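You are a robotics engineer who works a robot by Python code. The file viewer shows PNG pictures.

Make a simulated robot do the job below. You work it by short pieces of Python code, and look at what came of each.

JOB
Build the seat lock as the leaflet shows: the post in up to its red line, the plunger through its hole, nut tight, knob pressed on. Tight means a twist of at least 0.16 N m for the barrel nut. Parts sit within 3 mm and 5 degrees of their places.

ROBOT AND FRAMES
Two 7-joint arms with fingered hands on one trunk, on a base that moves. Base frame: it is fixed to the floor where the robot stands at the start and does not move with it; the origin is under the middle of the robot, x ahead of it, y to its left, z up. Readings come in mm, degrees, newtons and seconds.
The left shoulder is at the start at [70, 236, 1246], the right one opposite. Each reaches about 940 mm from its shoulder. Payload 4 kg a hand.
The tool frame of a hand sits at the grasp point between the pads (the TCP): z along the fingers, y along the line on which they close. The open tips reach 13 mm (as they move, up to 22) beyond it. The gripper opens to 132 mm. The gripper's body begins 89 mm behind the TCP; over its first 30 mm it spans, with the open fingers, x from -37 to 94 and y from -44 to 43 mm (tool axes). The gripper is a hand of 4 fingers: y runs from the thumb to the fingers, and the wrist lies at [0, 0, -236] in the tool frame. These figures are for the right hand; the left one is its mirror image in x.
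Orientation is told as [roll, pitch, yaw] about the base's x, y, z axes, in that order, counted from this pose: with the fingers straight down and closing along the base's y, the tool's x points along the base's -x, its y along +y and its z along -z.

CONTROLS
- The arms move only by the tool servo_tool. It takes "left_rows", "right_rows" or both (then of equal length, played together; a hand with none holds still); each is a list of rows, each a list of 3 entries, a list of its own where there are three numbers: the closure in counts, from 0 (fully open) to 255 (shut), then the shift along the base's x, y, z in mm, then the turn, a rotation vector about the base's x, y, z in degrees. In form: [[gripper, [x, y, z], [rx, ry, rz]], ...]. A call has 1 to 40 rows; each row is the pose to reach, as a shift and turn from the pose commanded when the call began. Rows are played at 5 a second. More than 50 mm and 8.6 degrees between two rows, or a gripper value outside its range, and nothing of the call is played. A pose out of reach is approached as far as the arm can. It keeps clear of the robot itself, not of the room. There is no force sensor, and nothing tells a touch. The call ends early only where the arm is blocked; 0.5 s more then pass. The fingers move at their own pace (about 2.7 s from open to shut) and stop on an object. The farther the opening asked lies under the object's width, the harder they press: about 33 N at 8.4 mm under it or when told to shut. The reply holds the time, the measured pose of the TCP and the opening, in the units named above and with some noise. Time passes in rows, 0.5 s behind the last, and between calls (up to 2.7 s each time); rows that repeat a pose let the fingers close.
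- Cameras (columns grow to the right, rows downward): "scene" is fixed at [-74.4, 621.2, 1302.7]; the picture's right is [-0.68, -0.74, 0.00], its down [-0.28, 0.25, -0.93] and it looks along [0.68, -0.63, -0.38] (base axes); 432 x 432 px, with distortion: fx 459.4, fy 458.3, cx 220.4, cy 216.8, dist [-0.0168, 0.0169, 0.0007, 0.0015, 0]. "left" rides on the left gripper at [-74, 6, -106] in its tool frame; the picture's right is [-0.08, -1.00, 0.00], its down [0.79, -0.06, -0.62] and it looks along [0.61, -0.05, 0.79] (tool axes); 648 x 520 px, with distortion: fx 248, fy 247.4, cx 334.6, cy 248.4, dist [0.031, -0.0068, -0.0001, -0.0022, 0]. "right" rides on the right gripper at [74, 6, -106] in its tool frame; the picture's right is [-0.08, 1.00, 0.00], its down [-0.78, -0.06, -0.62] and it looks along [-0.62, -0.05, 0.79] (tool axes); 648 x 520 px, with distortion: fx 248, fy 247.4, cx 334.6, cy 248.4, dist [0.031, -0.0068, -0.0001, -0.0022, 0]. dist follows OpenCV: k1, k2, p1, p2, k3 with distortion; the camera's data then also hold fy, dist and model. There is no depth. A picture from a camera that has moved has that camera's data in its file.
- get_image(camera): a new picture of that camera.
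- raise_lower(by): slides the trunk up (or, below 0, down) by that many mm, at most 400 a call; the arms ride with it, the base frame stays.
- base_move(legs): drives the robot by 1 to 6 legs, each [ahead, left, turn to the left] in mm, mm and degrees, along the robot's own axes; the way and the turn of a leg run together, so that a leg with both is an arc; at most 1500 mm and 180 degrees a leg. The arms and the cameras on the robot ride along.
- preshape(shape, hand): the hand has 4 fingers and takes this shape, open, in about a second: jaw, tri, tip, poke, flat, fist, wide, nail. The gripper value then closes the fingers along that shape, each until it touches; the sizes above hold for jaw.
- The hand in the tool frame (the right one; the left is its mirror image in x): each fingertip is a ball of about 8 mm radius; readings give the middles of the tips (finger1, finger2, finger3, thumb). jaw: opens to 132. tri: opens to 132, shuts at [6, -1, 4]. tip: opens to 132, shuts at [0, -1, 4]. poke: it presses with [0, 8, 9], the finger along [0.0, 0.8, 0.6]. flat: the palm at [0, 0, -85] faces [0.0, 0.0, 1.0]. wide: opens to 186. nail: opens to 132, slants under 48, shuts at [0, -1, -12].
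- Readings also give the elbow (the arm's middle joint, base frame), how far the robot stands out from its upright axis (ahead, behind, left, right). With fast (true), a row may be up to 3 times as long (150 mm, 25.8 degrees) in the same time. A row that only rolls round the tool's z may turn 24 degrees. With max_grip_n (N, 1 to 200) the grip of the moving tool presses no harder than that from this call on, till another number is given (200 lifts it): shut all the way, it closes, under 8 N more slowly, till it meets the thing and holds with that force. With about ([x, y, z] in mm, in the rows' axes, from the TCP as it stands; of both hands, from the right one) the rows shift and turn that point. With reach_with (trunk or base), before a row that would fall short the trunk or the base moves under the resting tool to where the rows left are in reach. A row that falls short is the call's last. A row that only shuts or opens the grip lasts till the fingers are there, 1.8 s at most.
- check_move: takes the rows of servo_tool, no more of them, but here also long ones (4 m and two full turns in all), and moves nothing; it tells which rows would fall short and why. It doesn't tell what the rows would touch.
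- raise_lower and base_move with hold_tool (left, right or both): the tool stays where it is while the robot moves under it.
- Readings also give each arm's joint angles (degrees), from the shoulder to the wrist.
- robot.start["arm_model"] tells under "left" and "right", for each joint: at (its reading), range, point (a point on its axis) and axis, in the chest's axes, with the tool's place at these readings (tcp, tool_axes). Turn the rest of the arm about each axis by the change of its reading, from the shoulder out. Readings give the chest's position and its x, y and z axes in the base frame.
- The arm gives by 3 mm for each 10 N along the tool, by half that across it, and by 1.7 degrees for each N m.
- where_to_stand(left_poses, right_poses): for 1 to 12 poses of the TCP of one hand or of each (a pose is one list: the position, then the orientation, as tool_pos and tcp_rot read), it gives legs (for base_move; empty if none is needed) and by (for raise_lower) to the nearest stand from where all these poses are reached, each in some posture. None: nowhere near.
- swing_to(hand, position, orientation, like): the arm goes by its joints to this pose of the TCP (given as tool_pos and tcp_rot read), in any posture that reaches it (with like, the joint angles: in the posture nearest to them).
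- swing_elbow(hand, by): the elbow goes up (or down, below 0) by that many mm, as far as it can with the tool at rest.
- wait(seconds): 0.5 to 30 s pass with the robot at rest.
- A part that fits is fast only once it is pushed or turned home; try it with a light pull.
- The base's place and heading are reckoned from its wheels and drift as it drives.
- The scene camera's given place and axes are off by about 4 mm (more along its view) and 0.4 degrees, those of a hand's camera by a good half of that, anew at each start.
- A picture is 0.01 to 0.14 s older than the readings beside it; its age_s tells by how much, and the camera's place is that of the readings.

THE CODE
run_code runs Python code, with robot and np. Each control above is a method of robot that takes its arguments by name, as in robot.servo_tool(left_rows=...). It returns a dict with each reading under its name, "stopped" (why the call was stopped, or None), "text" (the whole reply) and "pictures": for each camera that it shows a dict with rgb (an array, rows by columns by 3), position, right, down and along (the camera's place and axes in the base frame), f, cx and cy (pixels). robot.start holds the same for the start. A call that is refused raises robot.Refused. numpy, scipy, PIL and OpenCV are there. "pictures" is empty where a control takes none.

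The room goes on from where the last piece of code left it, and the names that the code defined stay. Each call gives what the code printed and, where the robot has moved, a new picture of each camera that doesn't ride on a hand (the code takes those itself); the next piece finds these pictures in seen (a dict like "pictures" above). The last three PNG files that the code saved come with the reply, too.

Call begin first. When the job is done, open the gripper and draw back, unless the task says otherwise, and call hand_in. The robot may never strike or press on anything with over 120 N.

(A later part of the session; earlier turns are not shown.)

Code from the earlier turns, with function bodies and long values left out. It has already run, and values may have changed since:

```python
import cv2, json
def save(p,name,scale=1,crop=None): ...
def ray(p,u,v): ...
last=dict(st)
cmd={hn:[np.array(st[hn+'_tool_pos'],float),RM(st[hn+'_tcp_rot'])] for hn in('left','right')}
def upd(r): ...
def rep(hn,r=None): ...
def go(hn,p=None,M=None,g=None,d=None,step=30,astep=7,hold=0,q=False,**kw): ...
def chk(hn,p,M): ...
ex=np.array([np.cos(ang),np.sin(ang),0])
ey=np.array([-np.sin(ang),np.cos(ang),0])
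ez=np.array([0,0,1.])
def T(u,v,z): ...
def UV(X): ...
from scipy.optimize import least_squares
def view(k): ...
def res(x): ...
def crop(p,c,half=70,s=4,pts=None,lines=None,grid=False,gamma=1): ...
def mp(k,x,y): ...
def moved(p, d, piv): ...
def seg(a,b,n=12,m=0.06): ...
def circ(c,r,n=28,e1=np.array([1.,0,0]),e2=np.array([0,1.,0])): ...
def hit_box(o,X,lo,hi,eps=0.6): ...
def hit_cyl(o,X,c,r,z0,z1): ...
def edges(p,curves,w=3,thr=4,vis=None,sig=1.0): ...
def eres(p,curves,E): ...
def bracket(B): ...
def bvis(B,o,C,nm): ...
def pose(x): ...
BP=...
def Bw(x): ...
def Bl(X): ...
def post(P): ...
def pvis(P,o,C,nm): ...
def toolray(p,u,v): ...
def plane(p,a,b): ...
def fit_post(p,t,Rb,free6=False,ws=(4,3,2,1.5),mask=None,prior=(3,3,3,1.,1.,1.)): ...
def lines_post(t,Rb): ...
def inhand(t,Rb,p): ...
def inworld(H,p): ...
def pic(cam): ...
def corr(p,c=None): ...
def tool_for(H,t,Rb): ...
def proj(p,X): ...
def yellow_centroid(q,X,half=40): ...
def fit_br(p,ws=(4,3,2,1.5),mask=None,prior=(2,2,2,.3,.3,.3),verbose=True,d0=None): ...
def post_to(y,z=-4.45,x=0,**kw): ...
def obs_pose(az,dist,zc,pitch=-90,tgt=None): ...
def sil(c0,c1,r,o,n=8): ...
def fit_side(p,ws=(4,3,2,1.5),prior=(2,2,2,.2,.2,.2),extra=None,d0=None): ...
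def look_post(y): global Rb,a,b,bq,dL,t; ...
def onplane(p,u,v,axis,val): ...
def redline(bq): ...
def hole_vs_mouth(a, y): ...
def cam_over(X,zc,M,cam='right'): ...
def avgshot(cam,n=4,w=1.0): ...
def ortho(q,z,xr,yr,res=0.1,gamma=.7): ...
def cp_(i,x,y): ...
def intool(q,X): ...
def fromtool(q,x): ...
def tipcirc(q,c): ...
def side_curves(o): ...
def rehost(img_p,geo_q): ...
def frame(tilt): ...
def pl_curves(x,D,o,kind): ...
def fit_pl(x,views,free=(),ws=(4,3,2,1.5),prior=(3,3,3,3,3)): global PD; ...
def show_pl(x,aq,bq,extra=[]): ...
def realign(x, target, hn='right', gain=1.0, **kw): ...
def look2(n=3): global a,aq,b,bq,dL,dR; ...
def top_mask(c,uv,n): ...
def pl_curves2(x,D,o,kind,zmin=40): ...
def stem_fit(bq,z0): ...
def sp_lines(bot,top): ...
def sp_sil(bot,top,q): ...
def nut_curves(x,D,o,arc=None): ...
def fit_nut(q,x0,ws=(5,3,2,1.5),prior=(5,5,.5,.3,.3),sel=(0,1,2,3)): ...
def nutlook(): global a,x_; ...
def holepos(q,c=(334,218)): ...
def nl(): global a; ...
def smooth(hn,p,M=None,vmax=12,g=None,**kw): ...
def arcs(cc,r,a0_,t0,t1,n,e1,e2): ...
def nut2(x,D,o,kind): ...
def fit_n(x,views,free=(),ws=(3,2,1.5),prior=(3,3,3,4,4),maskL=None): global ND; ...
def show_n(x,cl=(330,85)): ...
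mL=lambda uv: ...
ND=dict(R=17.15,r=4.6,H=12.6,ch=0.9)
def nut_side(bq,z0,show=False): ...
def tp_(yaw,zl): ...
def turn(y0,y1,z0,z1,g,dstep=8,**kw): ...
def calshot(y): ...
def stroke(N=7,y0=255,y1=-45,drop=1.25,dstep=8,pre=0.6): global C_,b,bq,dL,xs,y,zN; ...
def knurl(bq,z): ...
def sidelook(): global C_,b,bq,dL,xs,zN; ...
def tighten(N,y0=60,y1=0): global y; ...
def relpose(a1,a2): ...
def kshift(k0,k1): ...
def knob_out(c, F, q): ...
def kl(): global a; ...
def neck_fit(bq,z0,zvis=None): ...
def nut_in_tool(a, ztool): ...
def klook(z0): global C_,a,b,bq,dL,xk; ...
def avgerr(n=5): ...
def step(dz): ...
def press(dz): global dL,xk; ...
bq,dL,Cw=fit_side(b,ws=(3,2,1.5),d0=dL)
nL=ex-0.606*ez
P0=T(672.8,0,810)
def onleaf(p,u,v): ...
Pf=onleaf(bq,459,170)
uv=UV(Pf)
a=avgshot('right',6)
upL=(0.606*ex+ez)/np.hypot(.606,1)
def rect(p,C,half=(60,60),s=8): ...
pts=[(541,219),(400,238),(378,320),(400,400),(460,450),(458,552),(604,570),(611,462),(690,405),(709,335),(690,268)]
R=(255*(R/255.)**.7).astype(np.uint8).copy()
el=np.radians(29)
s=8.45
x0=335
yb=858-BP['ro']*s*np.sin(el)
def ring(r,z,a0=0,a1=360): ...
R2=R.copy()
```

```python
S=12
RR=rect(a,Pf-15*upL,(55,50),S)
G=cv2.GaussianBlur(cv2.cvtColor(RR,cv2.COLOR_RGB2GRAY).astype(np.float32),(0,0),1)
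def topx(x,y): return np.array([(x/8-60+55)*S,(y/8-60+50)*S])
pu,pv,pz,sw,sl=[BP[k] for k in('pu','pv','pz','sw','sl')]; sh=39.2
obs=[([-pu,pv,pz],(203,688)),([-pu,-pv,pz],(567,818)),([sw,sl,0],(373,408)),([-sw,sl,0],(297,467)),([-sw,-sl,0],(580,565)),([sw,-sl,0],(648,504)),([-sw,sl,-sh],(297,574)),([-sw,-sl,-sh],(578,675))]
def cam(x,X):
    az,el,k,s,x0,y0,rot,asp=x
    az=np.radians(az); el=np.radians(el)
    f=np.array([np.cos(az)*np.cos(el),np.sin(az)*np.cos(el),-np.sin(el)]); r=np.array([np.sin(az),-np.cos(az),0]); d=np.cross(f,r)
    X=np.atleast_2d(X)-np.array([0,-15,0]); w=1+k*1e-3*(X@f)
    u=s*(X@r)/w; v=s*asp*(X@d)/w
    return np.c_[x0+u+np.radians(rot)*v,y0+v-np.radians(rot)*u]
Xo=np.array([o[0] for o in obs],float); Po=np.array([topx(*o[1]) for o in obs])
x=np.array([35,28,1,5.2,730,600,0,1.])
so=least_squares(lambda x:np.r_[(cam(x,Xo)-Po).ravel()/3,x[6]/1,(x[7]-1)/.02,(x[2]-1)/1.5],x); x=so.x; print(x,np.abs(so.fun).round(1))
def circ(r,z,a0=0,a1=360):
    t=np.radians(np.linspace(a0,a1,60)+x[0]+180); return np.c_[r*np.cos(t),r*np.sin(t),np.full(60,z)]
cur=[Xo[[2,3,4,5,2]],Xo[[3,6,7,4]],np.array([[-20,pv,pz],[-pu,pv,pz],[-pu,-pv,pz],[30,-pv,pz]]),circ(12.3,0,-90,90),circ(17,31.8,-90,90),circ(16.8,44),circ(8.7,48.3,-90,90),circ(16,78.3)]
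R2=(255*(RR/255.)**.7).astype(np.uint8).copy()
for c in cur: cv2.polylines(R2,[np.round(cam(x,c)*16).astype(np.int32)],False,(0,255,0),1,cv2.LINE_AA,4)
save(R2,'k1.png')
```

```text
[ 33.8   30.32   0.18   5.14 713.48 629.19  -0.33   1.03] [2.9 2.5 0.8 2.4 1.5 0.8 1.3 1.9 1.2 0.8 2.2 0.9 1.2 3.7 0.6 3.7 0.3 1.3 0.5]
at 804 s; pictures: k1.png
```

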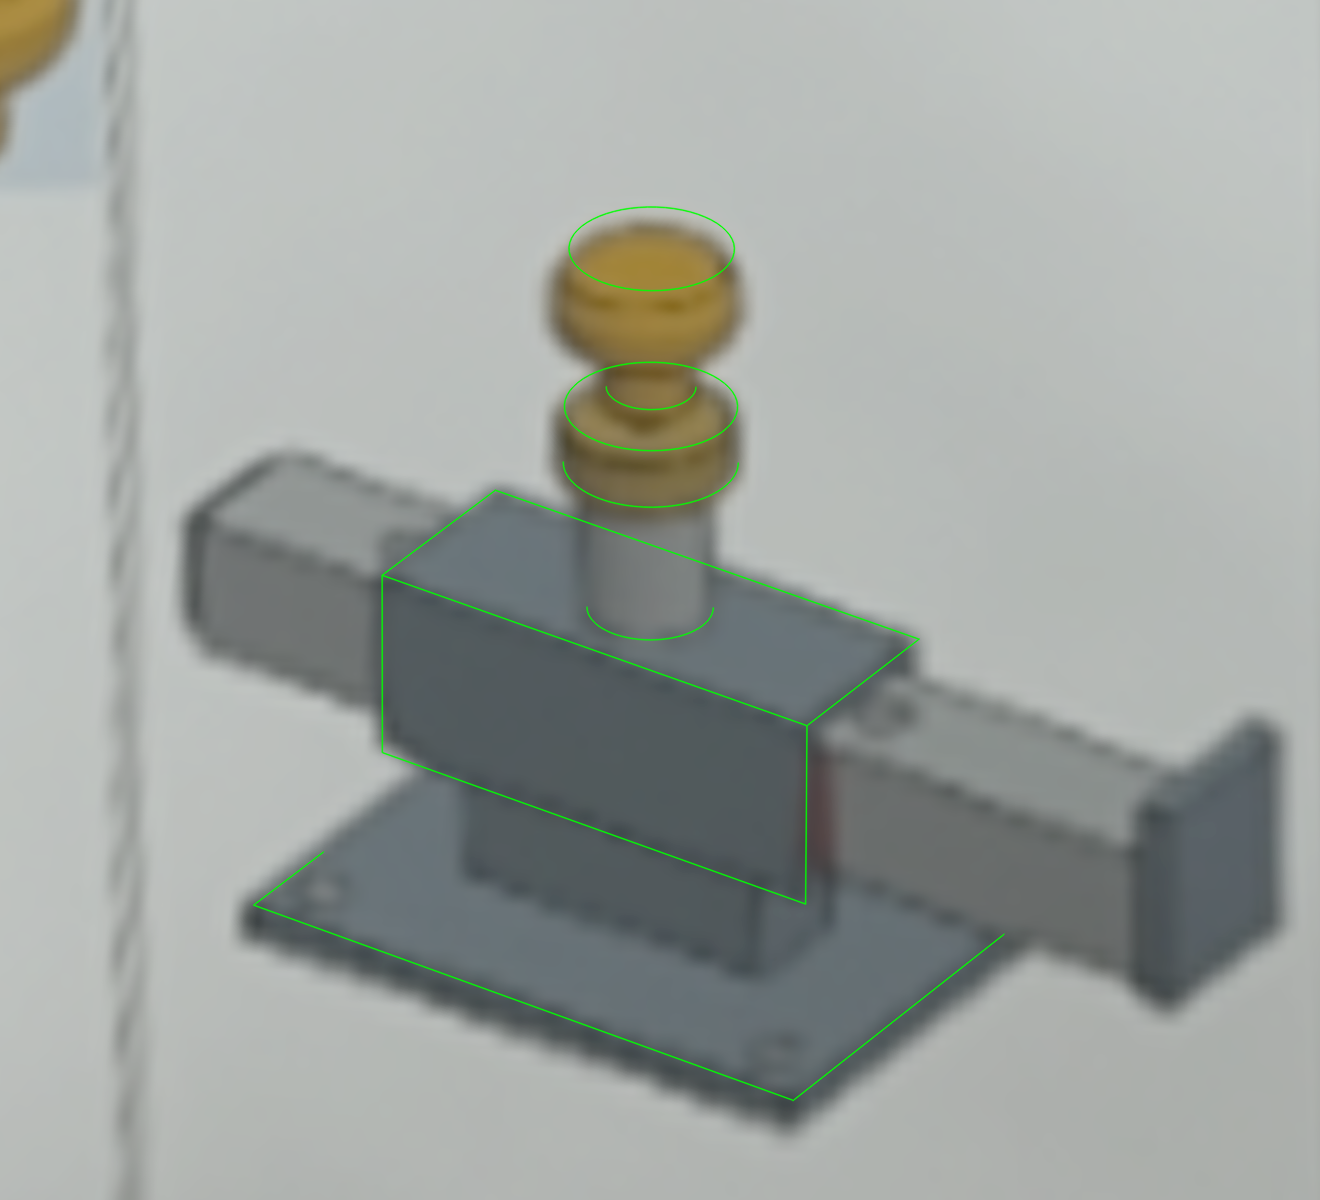

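```python
views=[]
S=12
for (u,v,z) in [(640,-66,915),(646,-68,912),(648,-72,910),(645,-75,908),(650,-70,907),(647,-65,909)]:
    go('right',p=T(u,v,z),step=12,hold=1,q=True)
    a=avgshot('right',3,0.7); views.append(a)
rep('right')
Rs=[rect(p,Pf-15*upL,(55,50),S).astype(np.float32) for p in views]
ref=cv2.cvtColor(Rs[2],cv2.COLOR_RGB2GRAY); acc=[]
for Rk in Rs:
    g=cv2.cvtColor(Rk,cv2.COLOR_RGB2GRAY)
    sh_,_=cv2.phaseCorrelate(cv2.GaussianBlur(ref,(0,0),6),cv2.GaussianBlur(g,(0,0),6),cv2.createHanningWindow(g.shape[::-1],cv2.CV_32F))
    W=np.array([[1,0,0],[0,1,0]],np.float32)
    for sg in (20,6):
        cc,W=cv2.findTransformECC(cv2.GaussianBlur(ref,(0,0),sg),cv2.GaussianBlur(g,(0,0),sg),W,cv2.MOTION_AFFINE,(3,60,1e-6),None,1)
    print(round(cc,4),W.ravel())
    acc.append(cv2.warpAffine(Rk,W,g.shape[::-1],flags=cv2.INTER_LINEAR|cv2.WARP_INVERSE_MAP,borderMode=cv2.BORDER_REPLICATE))
A_=np.mean(acc,0); A_=A_+1.5*(A_-cv2.GaussianBlur(A_,(0,0),8))
RR=np.clip(A_,0,255).astype(np.uint8)
R2=(255*(RR/255.)**.7).astype(np.uint8).copy()
for y in range(0,R2.shape[0],50): cv2.line(R2,(0,y),(10,y),(255,0,255),1); cv2.putText(R2,str(y),(12,y+4),0,.4,(255,0,255),1)
for x_ in range(0,R2.shape[1],50): cv2.line(R2,(x_,0),(x_,10),(255,0,255),1); cv2.putText(R2,str(x_),(x_-10,22),0,.4,(255,0,255),1)
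save(R2,'k1.png'); save(a,'r.png',2)
```

```text
right t 812.3 pos [634.5 141.1 907. ] rot [ 0.1  0.2 18.7] open 132.0 | err [-0.19 -0.34 -2.  ] rot err [ 0.03  0.22 -0.2 ] stopped None
   joints [94.9, 27.9, -122.0, 94.2, -60.1, 2.3, 65.8] elbow [569.5, -93.6, 1361.9]
0.9955 [ 1.    0.    7.5   0.    1.   -6.85]
0.9979 [ 1.   -0.    3.8   0.    1.   -2.39]
1.0 [ 1. -0. -0. -0.  1. -0.]
0.9983 [ 1.    0.   10.67 -0.    1.   -3.65]
0.9986 [ 1.   -0.    7.22  0.    1.    7.28]
0.9976 [ 1.   -0.   11.45  0.    1.    2.05]
at 812 s; pictures: scene, k1.png, r.png
```

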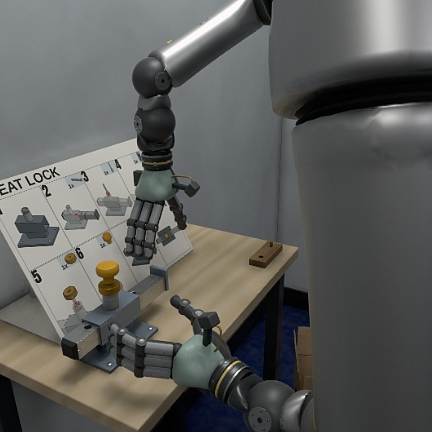

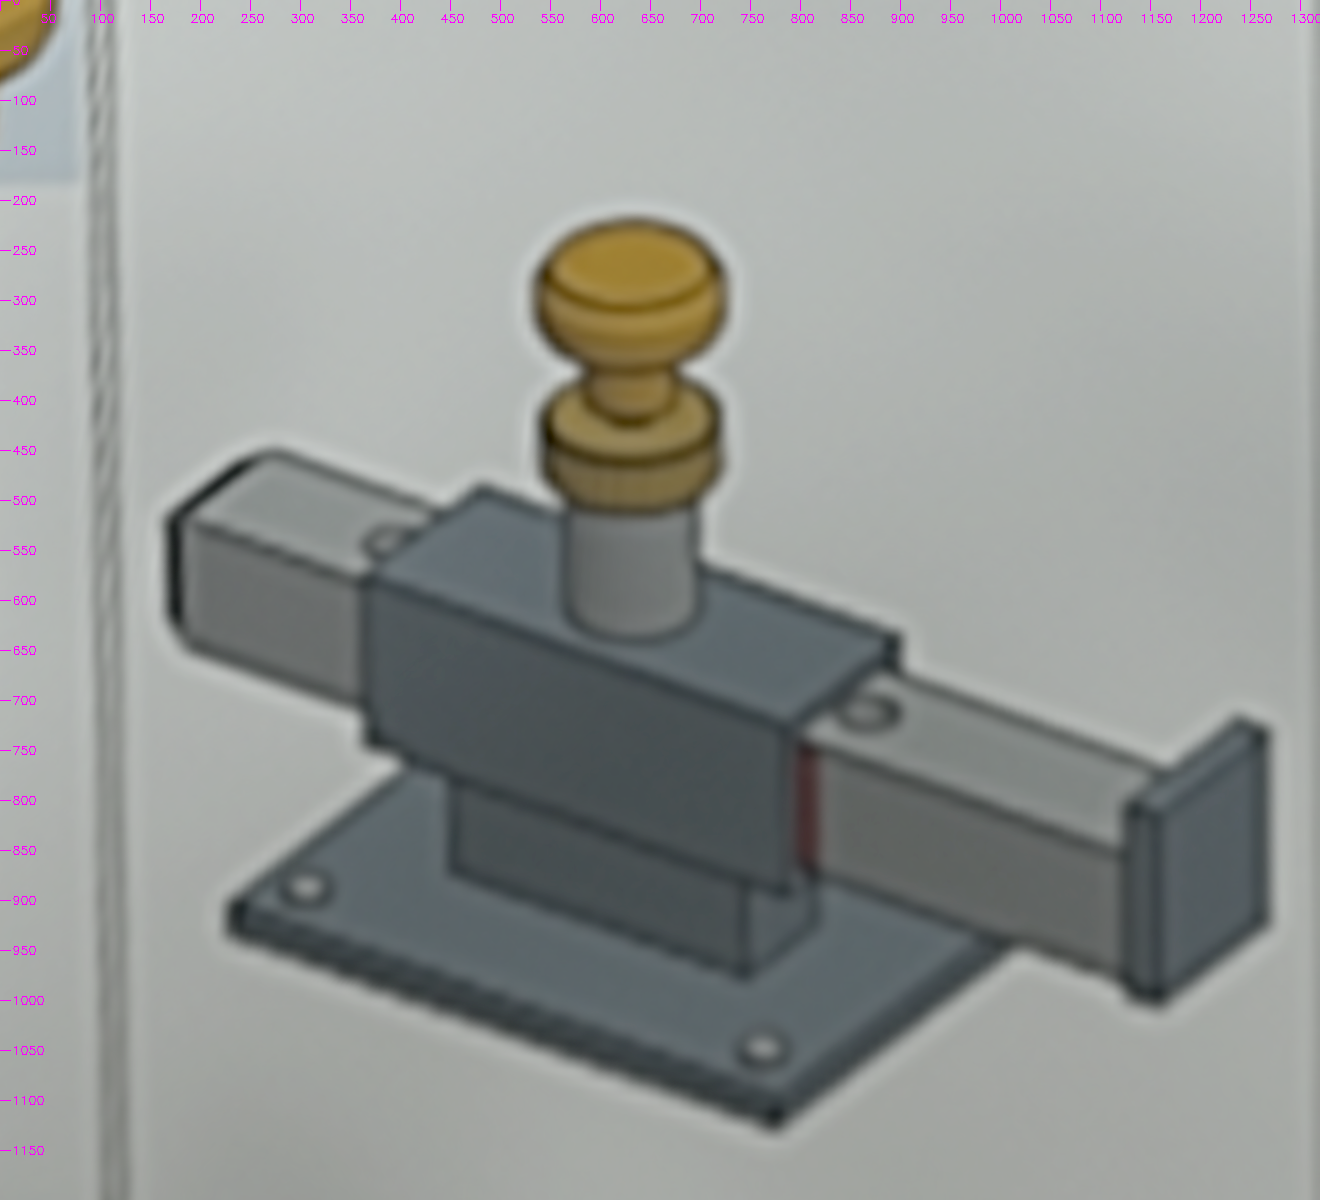

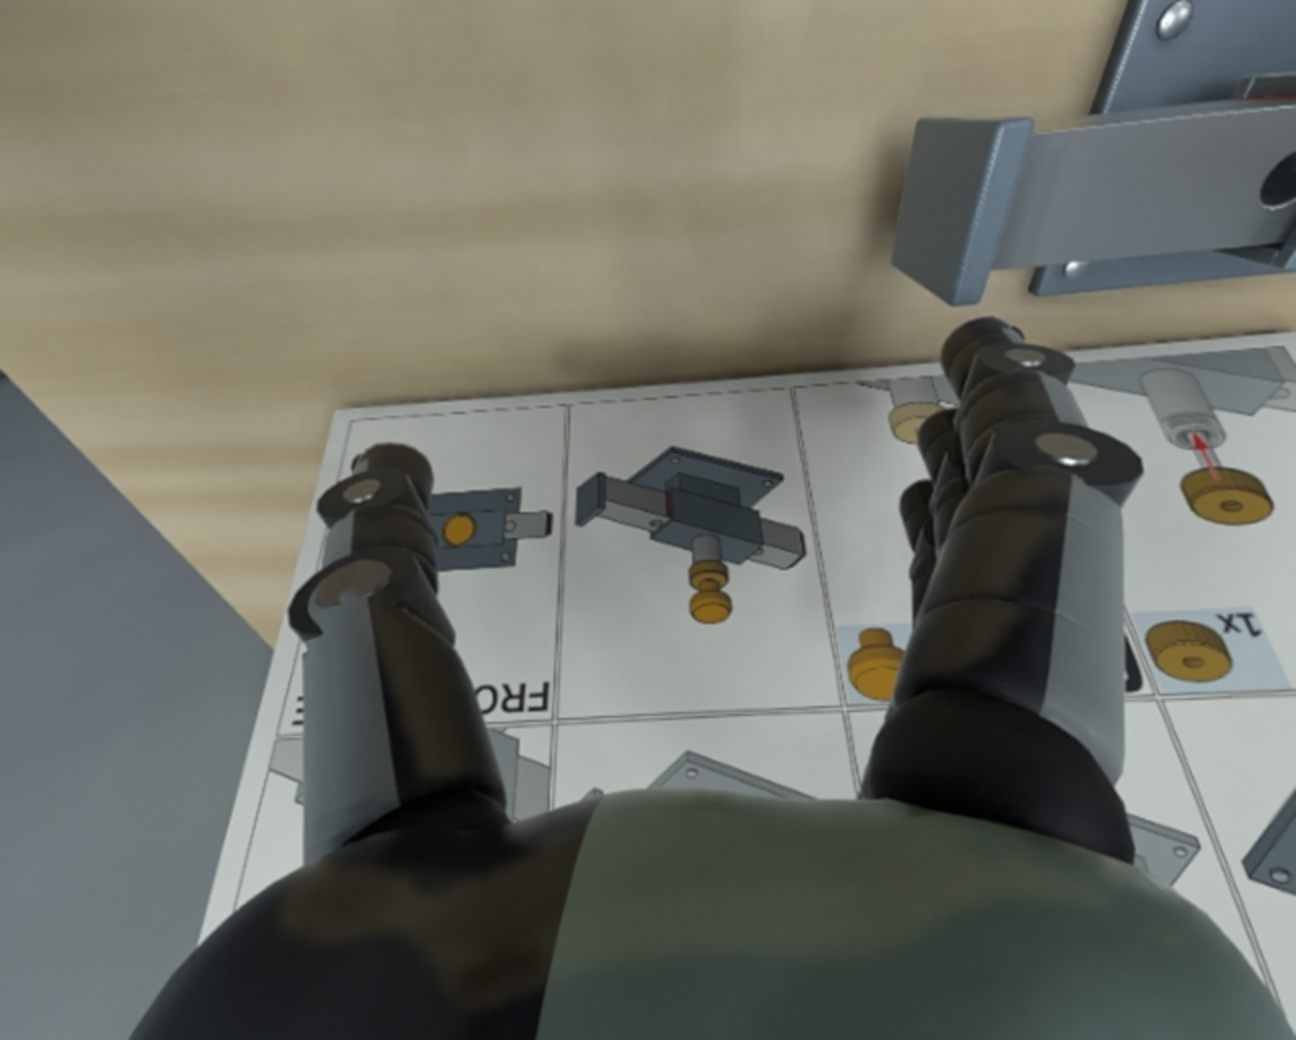

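```python
go('right',p=T(600,-70,990),step=20)
go('right',p=T(540,-70,1040),step=25)
b=avgshot('left',5); bq,dL,Cw=fit_side(b,ws=(3,2,1.5),d0=dL); xk,C_=neck_fit(bq,48.3); xn,Cn=nut_side(bq,44.2)
print(redline(bq))
save(crop(bq,(350,175),(160,115),4,gamma=.8),'k1.png')
```

```text
right t 813.8 pos [589.7 122.5 988.6] rot [ 0.1  0.1 18.7] open 132.0 | err [-1.93  0.56 -1.4 ] rot err [ 0.06  0.13 -0.2 ] stopped None
   joints [103.7, 34.6, -118.0, 110.8, -67.3, 3.5, 74.3] elbow [558.4, -139.7, 1410.0]
right t 815.1 pos [ 533.3  103.7 1039.1] rot [ 0.1  0.1 18.7] open 132.0 | err [-1.37  0.6  -0.9 ] rot err [ 0.06  0.13 -0.2 ] stopped None
   joints [110.4, 39.0, -114.9, 126.0, -71.3, 6.0, 84.7] elbow [546.2, -165.6, 1441.2]
side fit d [ 0.39 -1.61  1.59 -0.07  0.2  -0.  ] n 73 med 0.26
neck y,zbottom,tilt,r [-0.19 48.29  0.18  8.69]
nut y,ztop,tilt [ 0.06 44.22  0.17]
[[-54.5  -51.9   35.92]
 [-54.8  -52.    35.6 ]
 [-54.5  -52.2   38.73]
 [-54.5  -52.1   36.74]]
at 816 s; pictures: scene, k1.png
```

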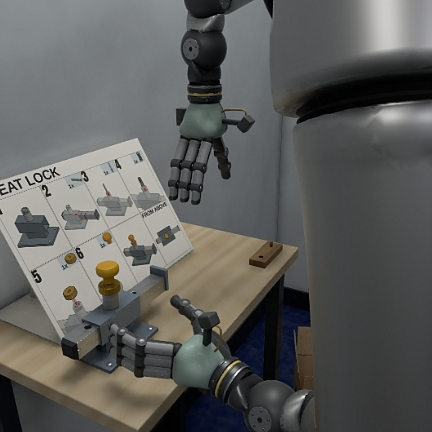

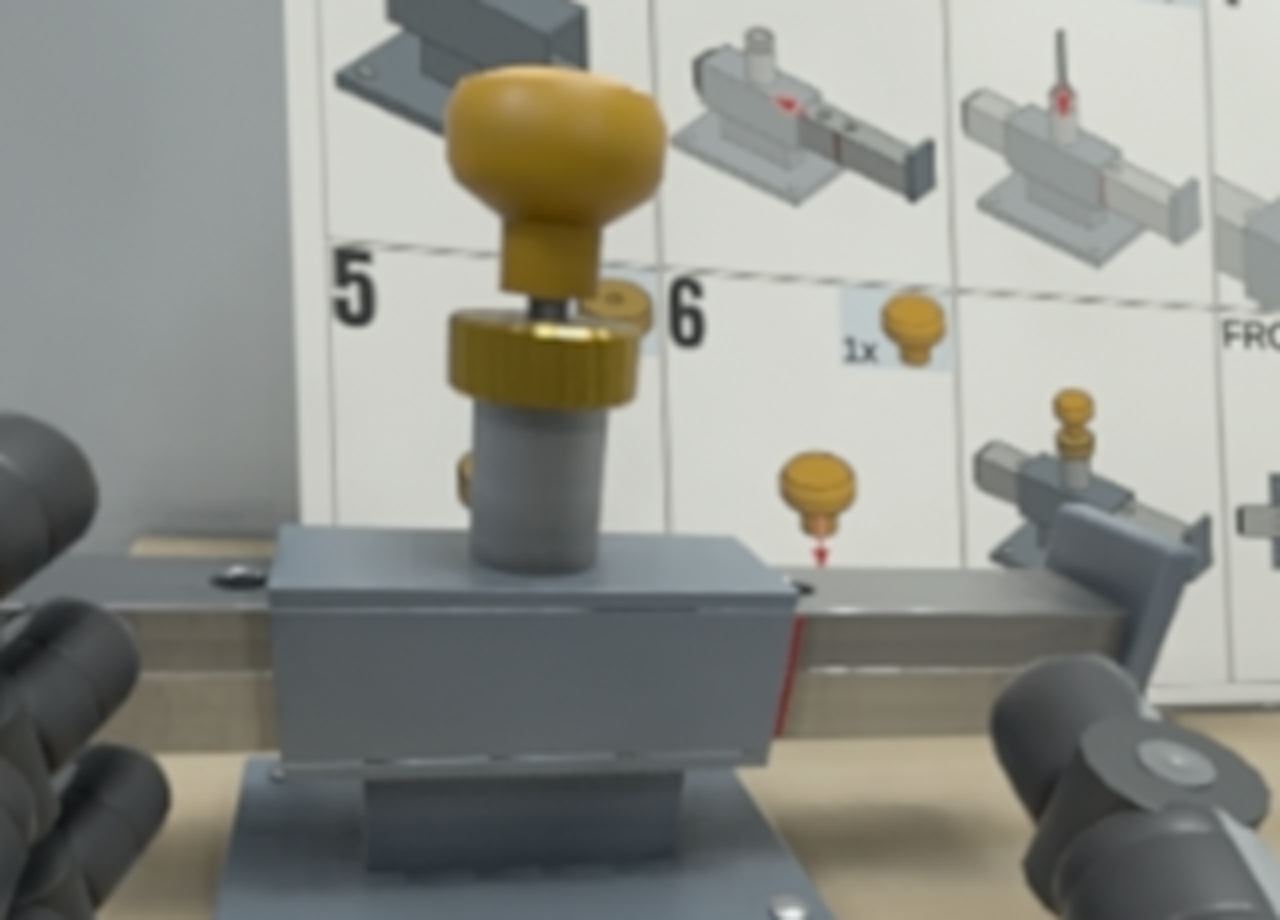

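```python
p=cmd['left'][0]-50*ex+np.array([0,0,70.])
r=chk('left',p,cmd['left'][1])
```

```text
every row is in reach
left fingertips at the last pose, as now bent (base frame): [[384.0, 355.0, 974.0], [388.0, 356.0, 951.0], [392.0, 356.0, 929.0], [407.0, 228.0, 951.0]]
at 816 s; pictures: scene
```

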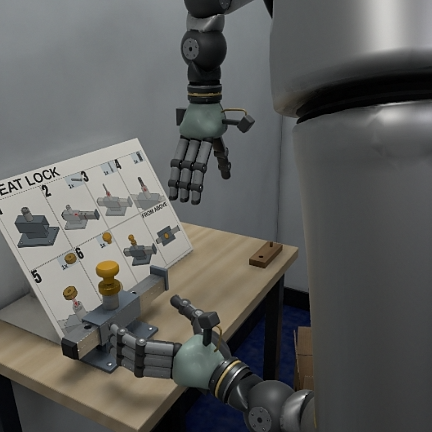

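```python
go('left',p=p,step=12)
go('left',g=0,hold=4)
upd(robot.wait(seconds=2))
b=avgshot('left',3); a=avgshot('right',3,0)
save(b,'l.png',2); save(a,'r.png',2)
print(last['text'])
```

```text
left t 818.0 pos [391.8 291.5 949.9] rot [-179.7  -80.1 -171.4] open 110.1 | err [-0.8  -0.15 -0.63] rot err [-0.07  0.09 -0.  ] stopped None
   joints [-19.0, 24.3, -69.5, 103.1, 65.6, 25.7, 100.4] elbow [-59.1, 455.6, 1034.6]
left t 819.6 pos [392.1 291.5 949.8] rot [-179.5  -80.1 -171.6] open 131.9 | err [-0.5  -0.15 -0.73] rot err [-0.1   0.09 -0.01] stopped None
   joints [-18.9, 24.2, -69.5, 103.0, 65.6, 25.9, 100.5] elbow [-59.1, 455.6, 1034.6]
time_s: 822.6
left_tool_pos: [392.1, 291.5, 949.8]
left_tcp_rot: [-179.6, -80.1, -171.6]
left_opening: 131.9
left_shape: jaw
left_fingertips: [[-23.1, 73.6, 4.9], [0.2, 74.1, 5.5], [22.8, 74.2, 4.6], [0.5, -76.2, 4.9]]
left_joint angles: [-18.9, 24.2, -69.5, 103.0, 65.6, 25.9, 100.5]
left_elbow: [-59.1, 455.6, 1034.6]
right_tool_pos: [533.7, 104.0, 1038.7]
right_tcp_rot: [0.1, 0.2, 18.7]
right_opening: 132.0
right_shape: jaw
right_fingertips: [[23.3, 75.8, 5.1], [0.2, 73.7, 5.6], [-23.2, 73.6, 5.5], [0.1, -75.9, 3.8]]
right_joint angles: [110.5, 39.0, -114.8, 125.9, -71.4, 6.2, 84.6]
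right_elbow: [543.6, -166.7, 1437.2]
trunk travel left (down, up): [-831.0, 109.0]
robot x, y, heading: [82.7, 131.9, 18.7]
stands out: [464.0, 288.0, 423.0, 510.0]
chest position: [82.0, 129.7, 1350.2]
chest axes: [[0.9463, 0.3234, -0.0019], [-0.3234, 0.9463, 0.0004], [0.0019, 0.0002, 1.0]]
at 823 s; pictures: scene, l.png, r.png
```

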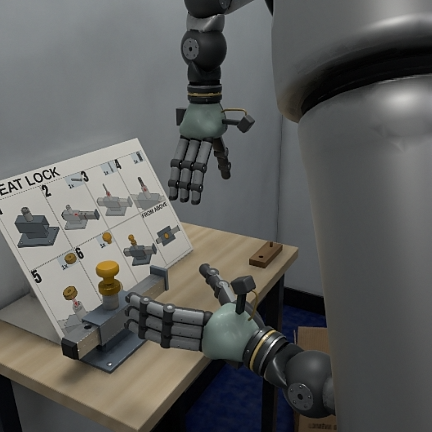

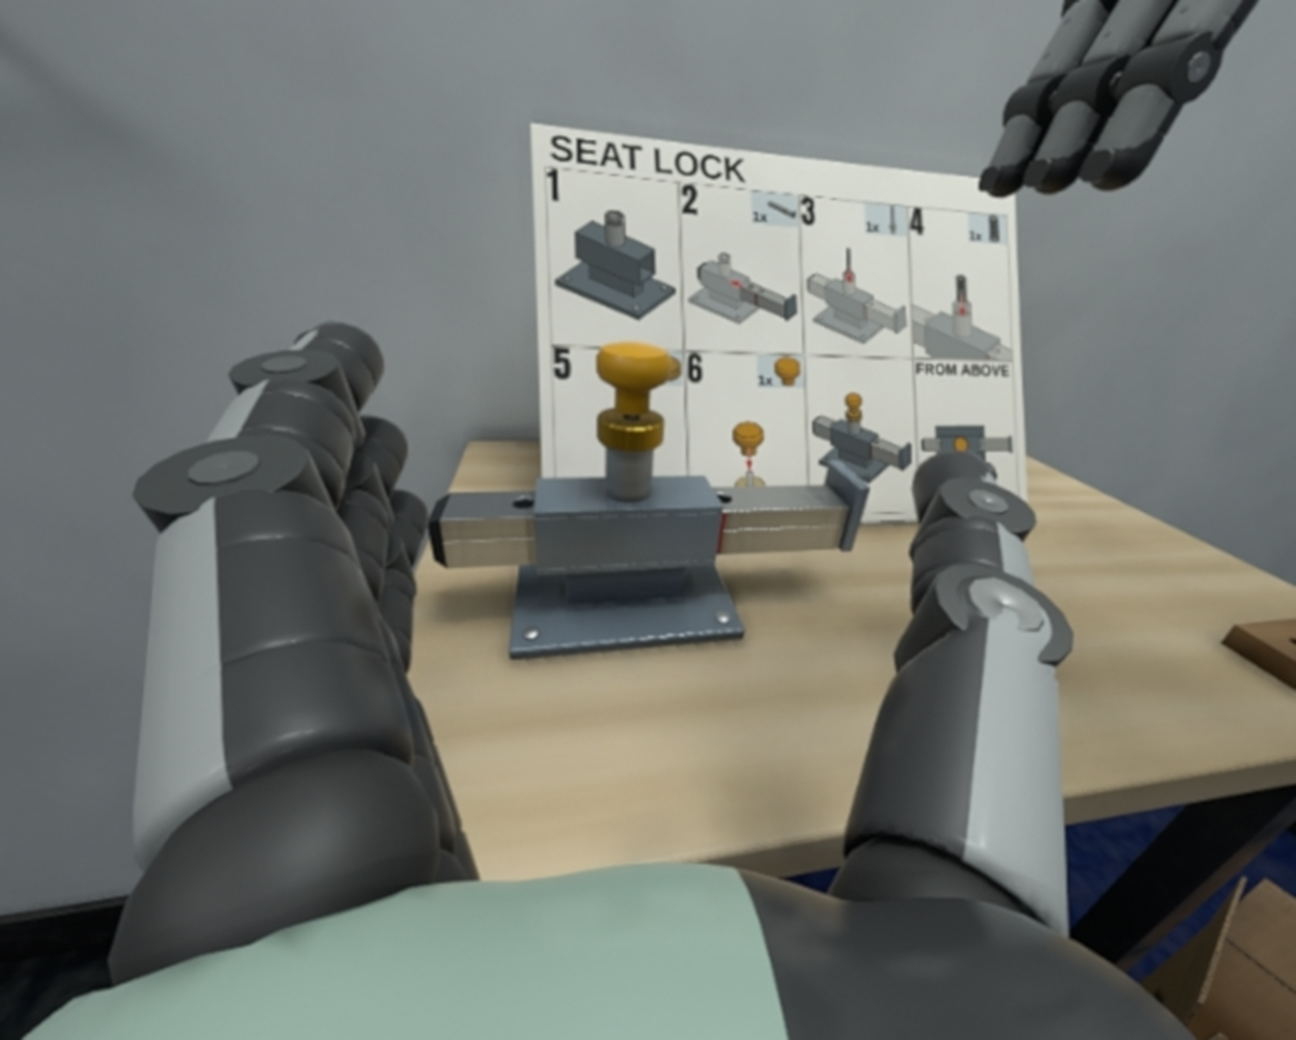

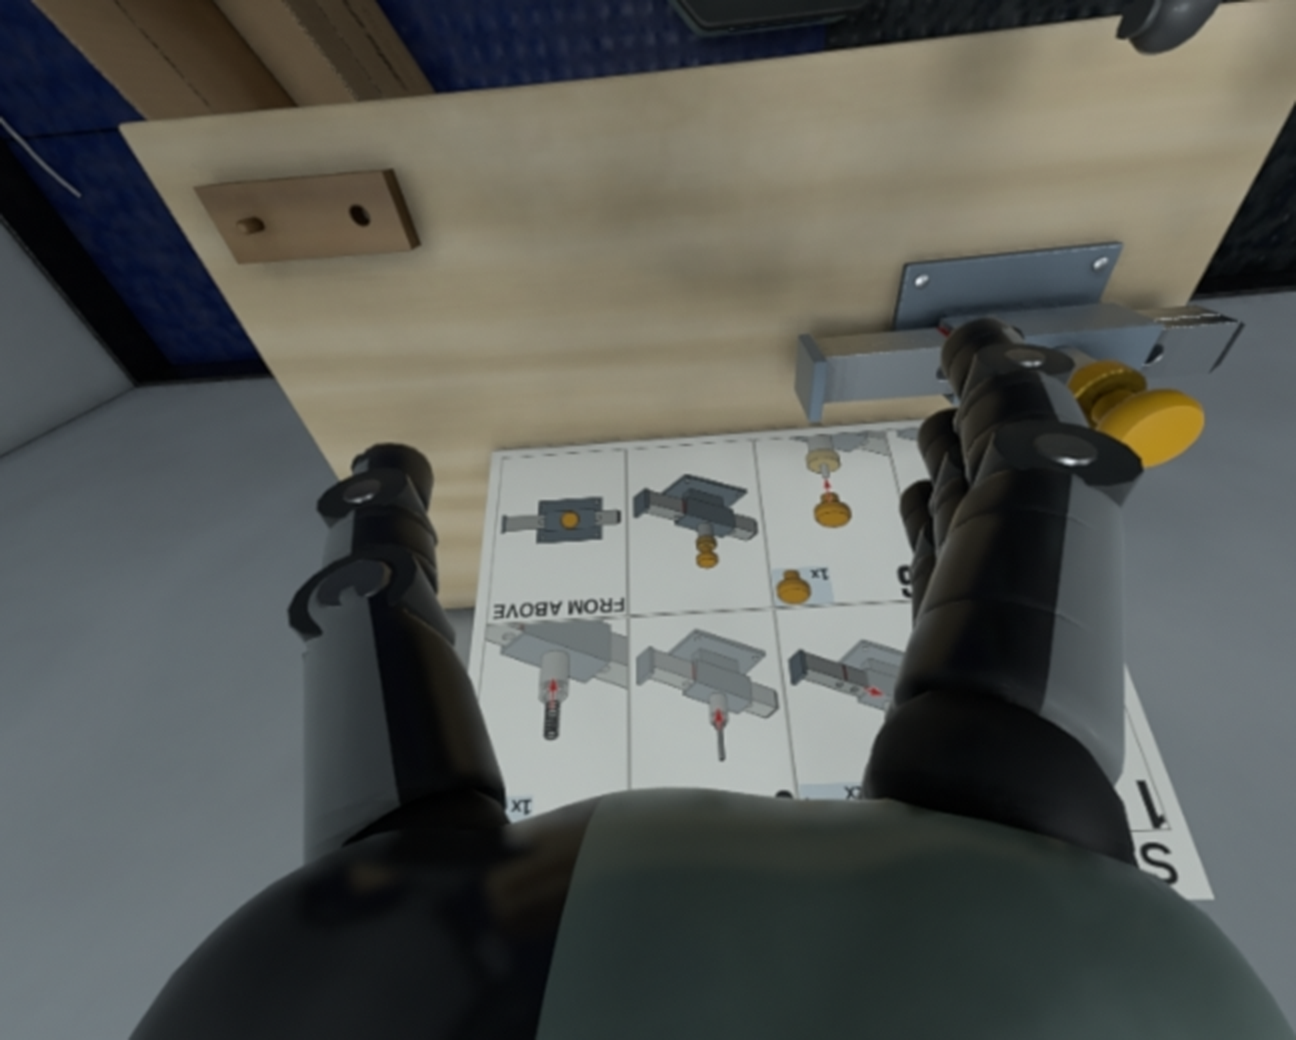

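Request:
hand_in()

```text
Handed in.
```

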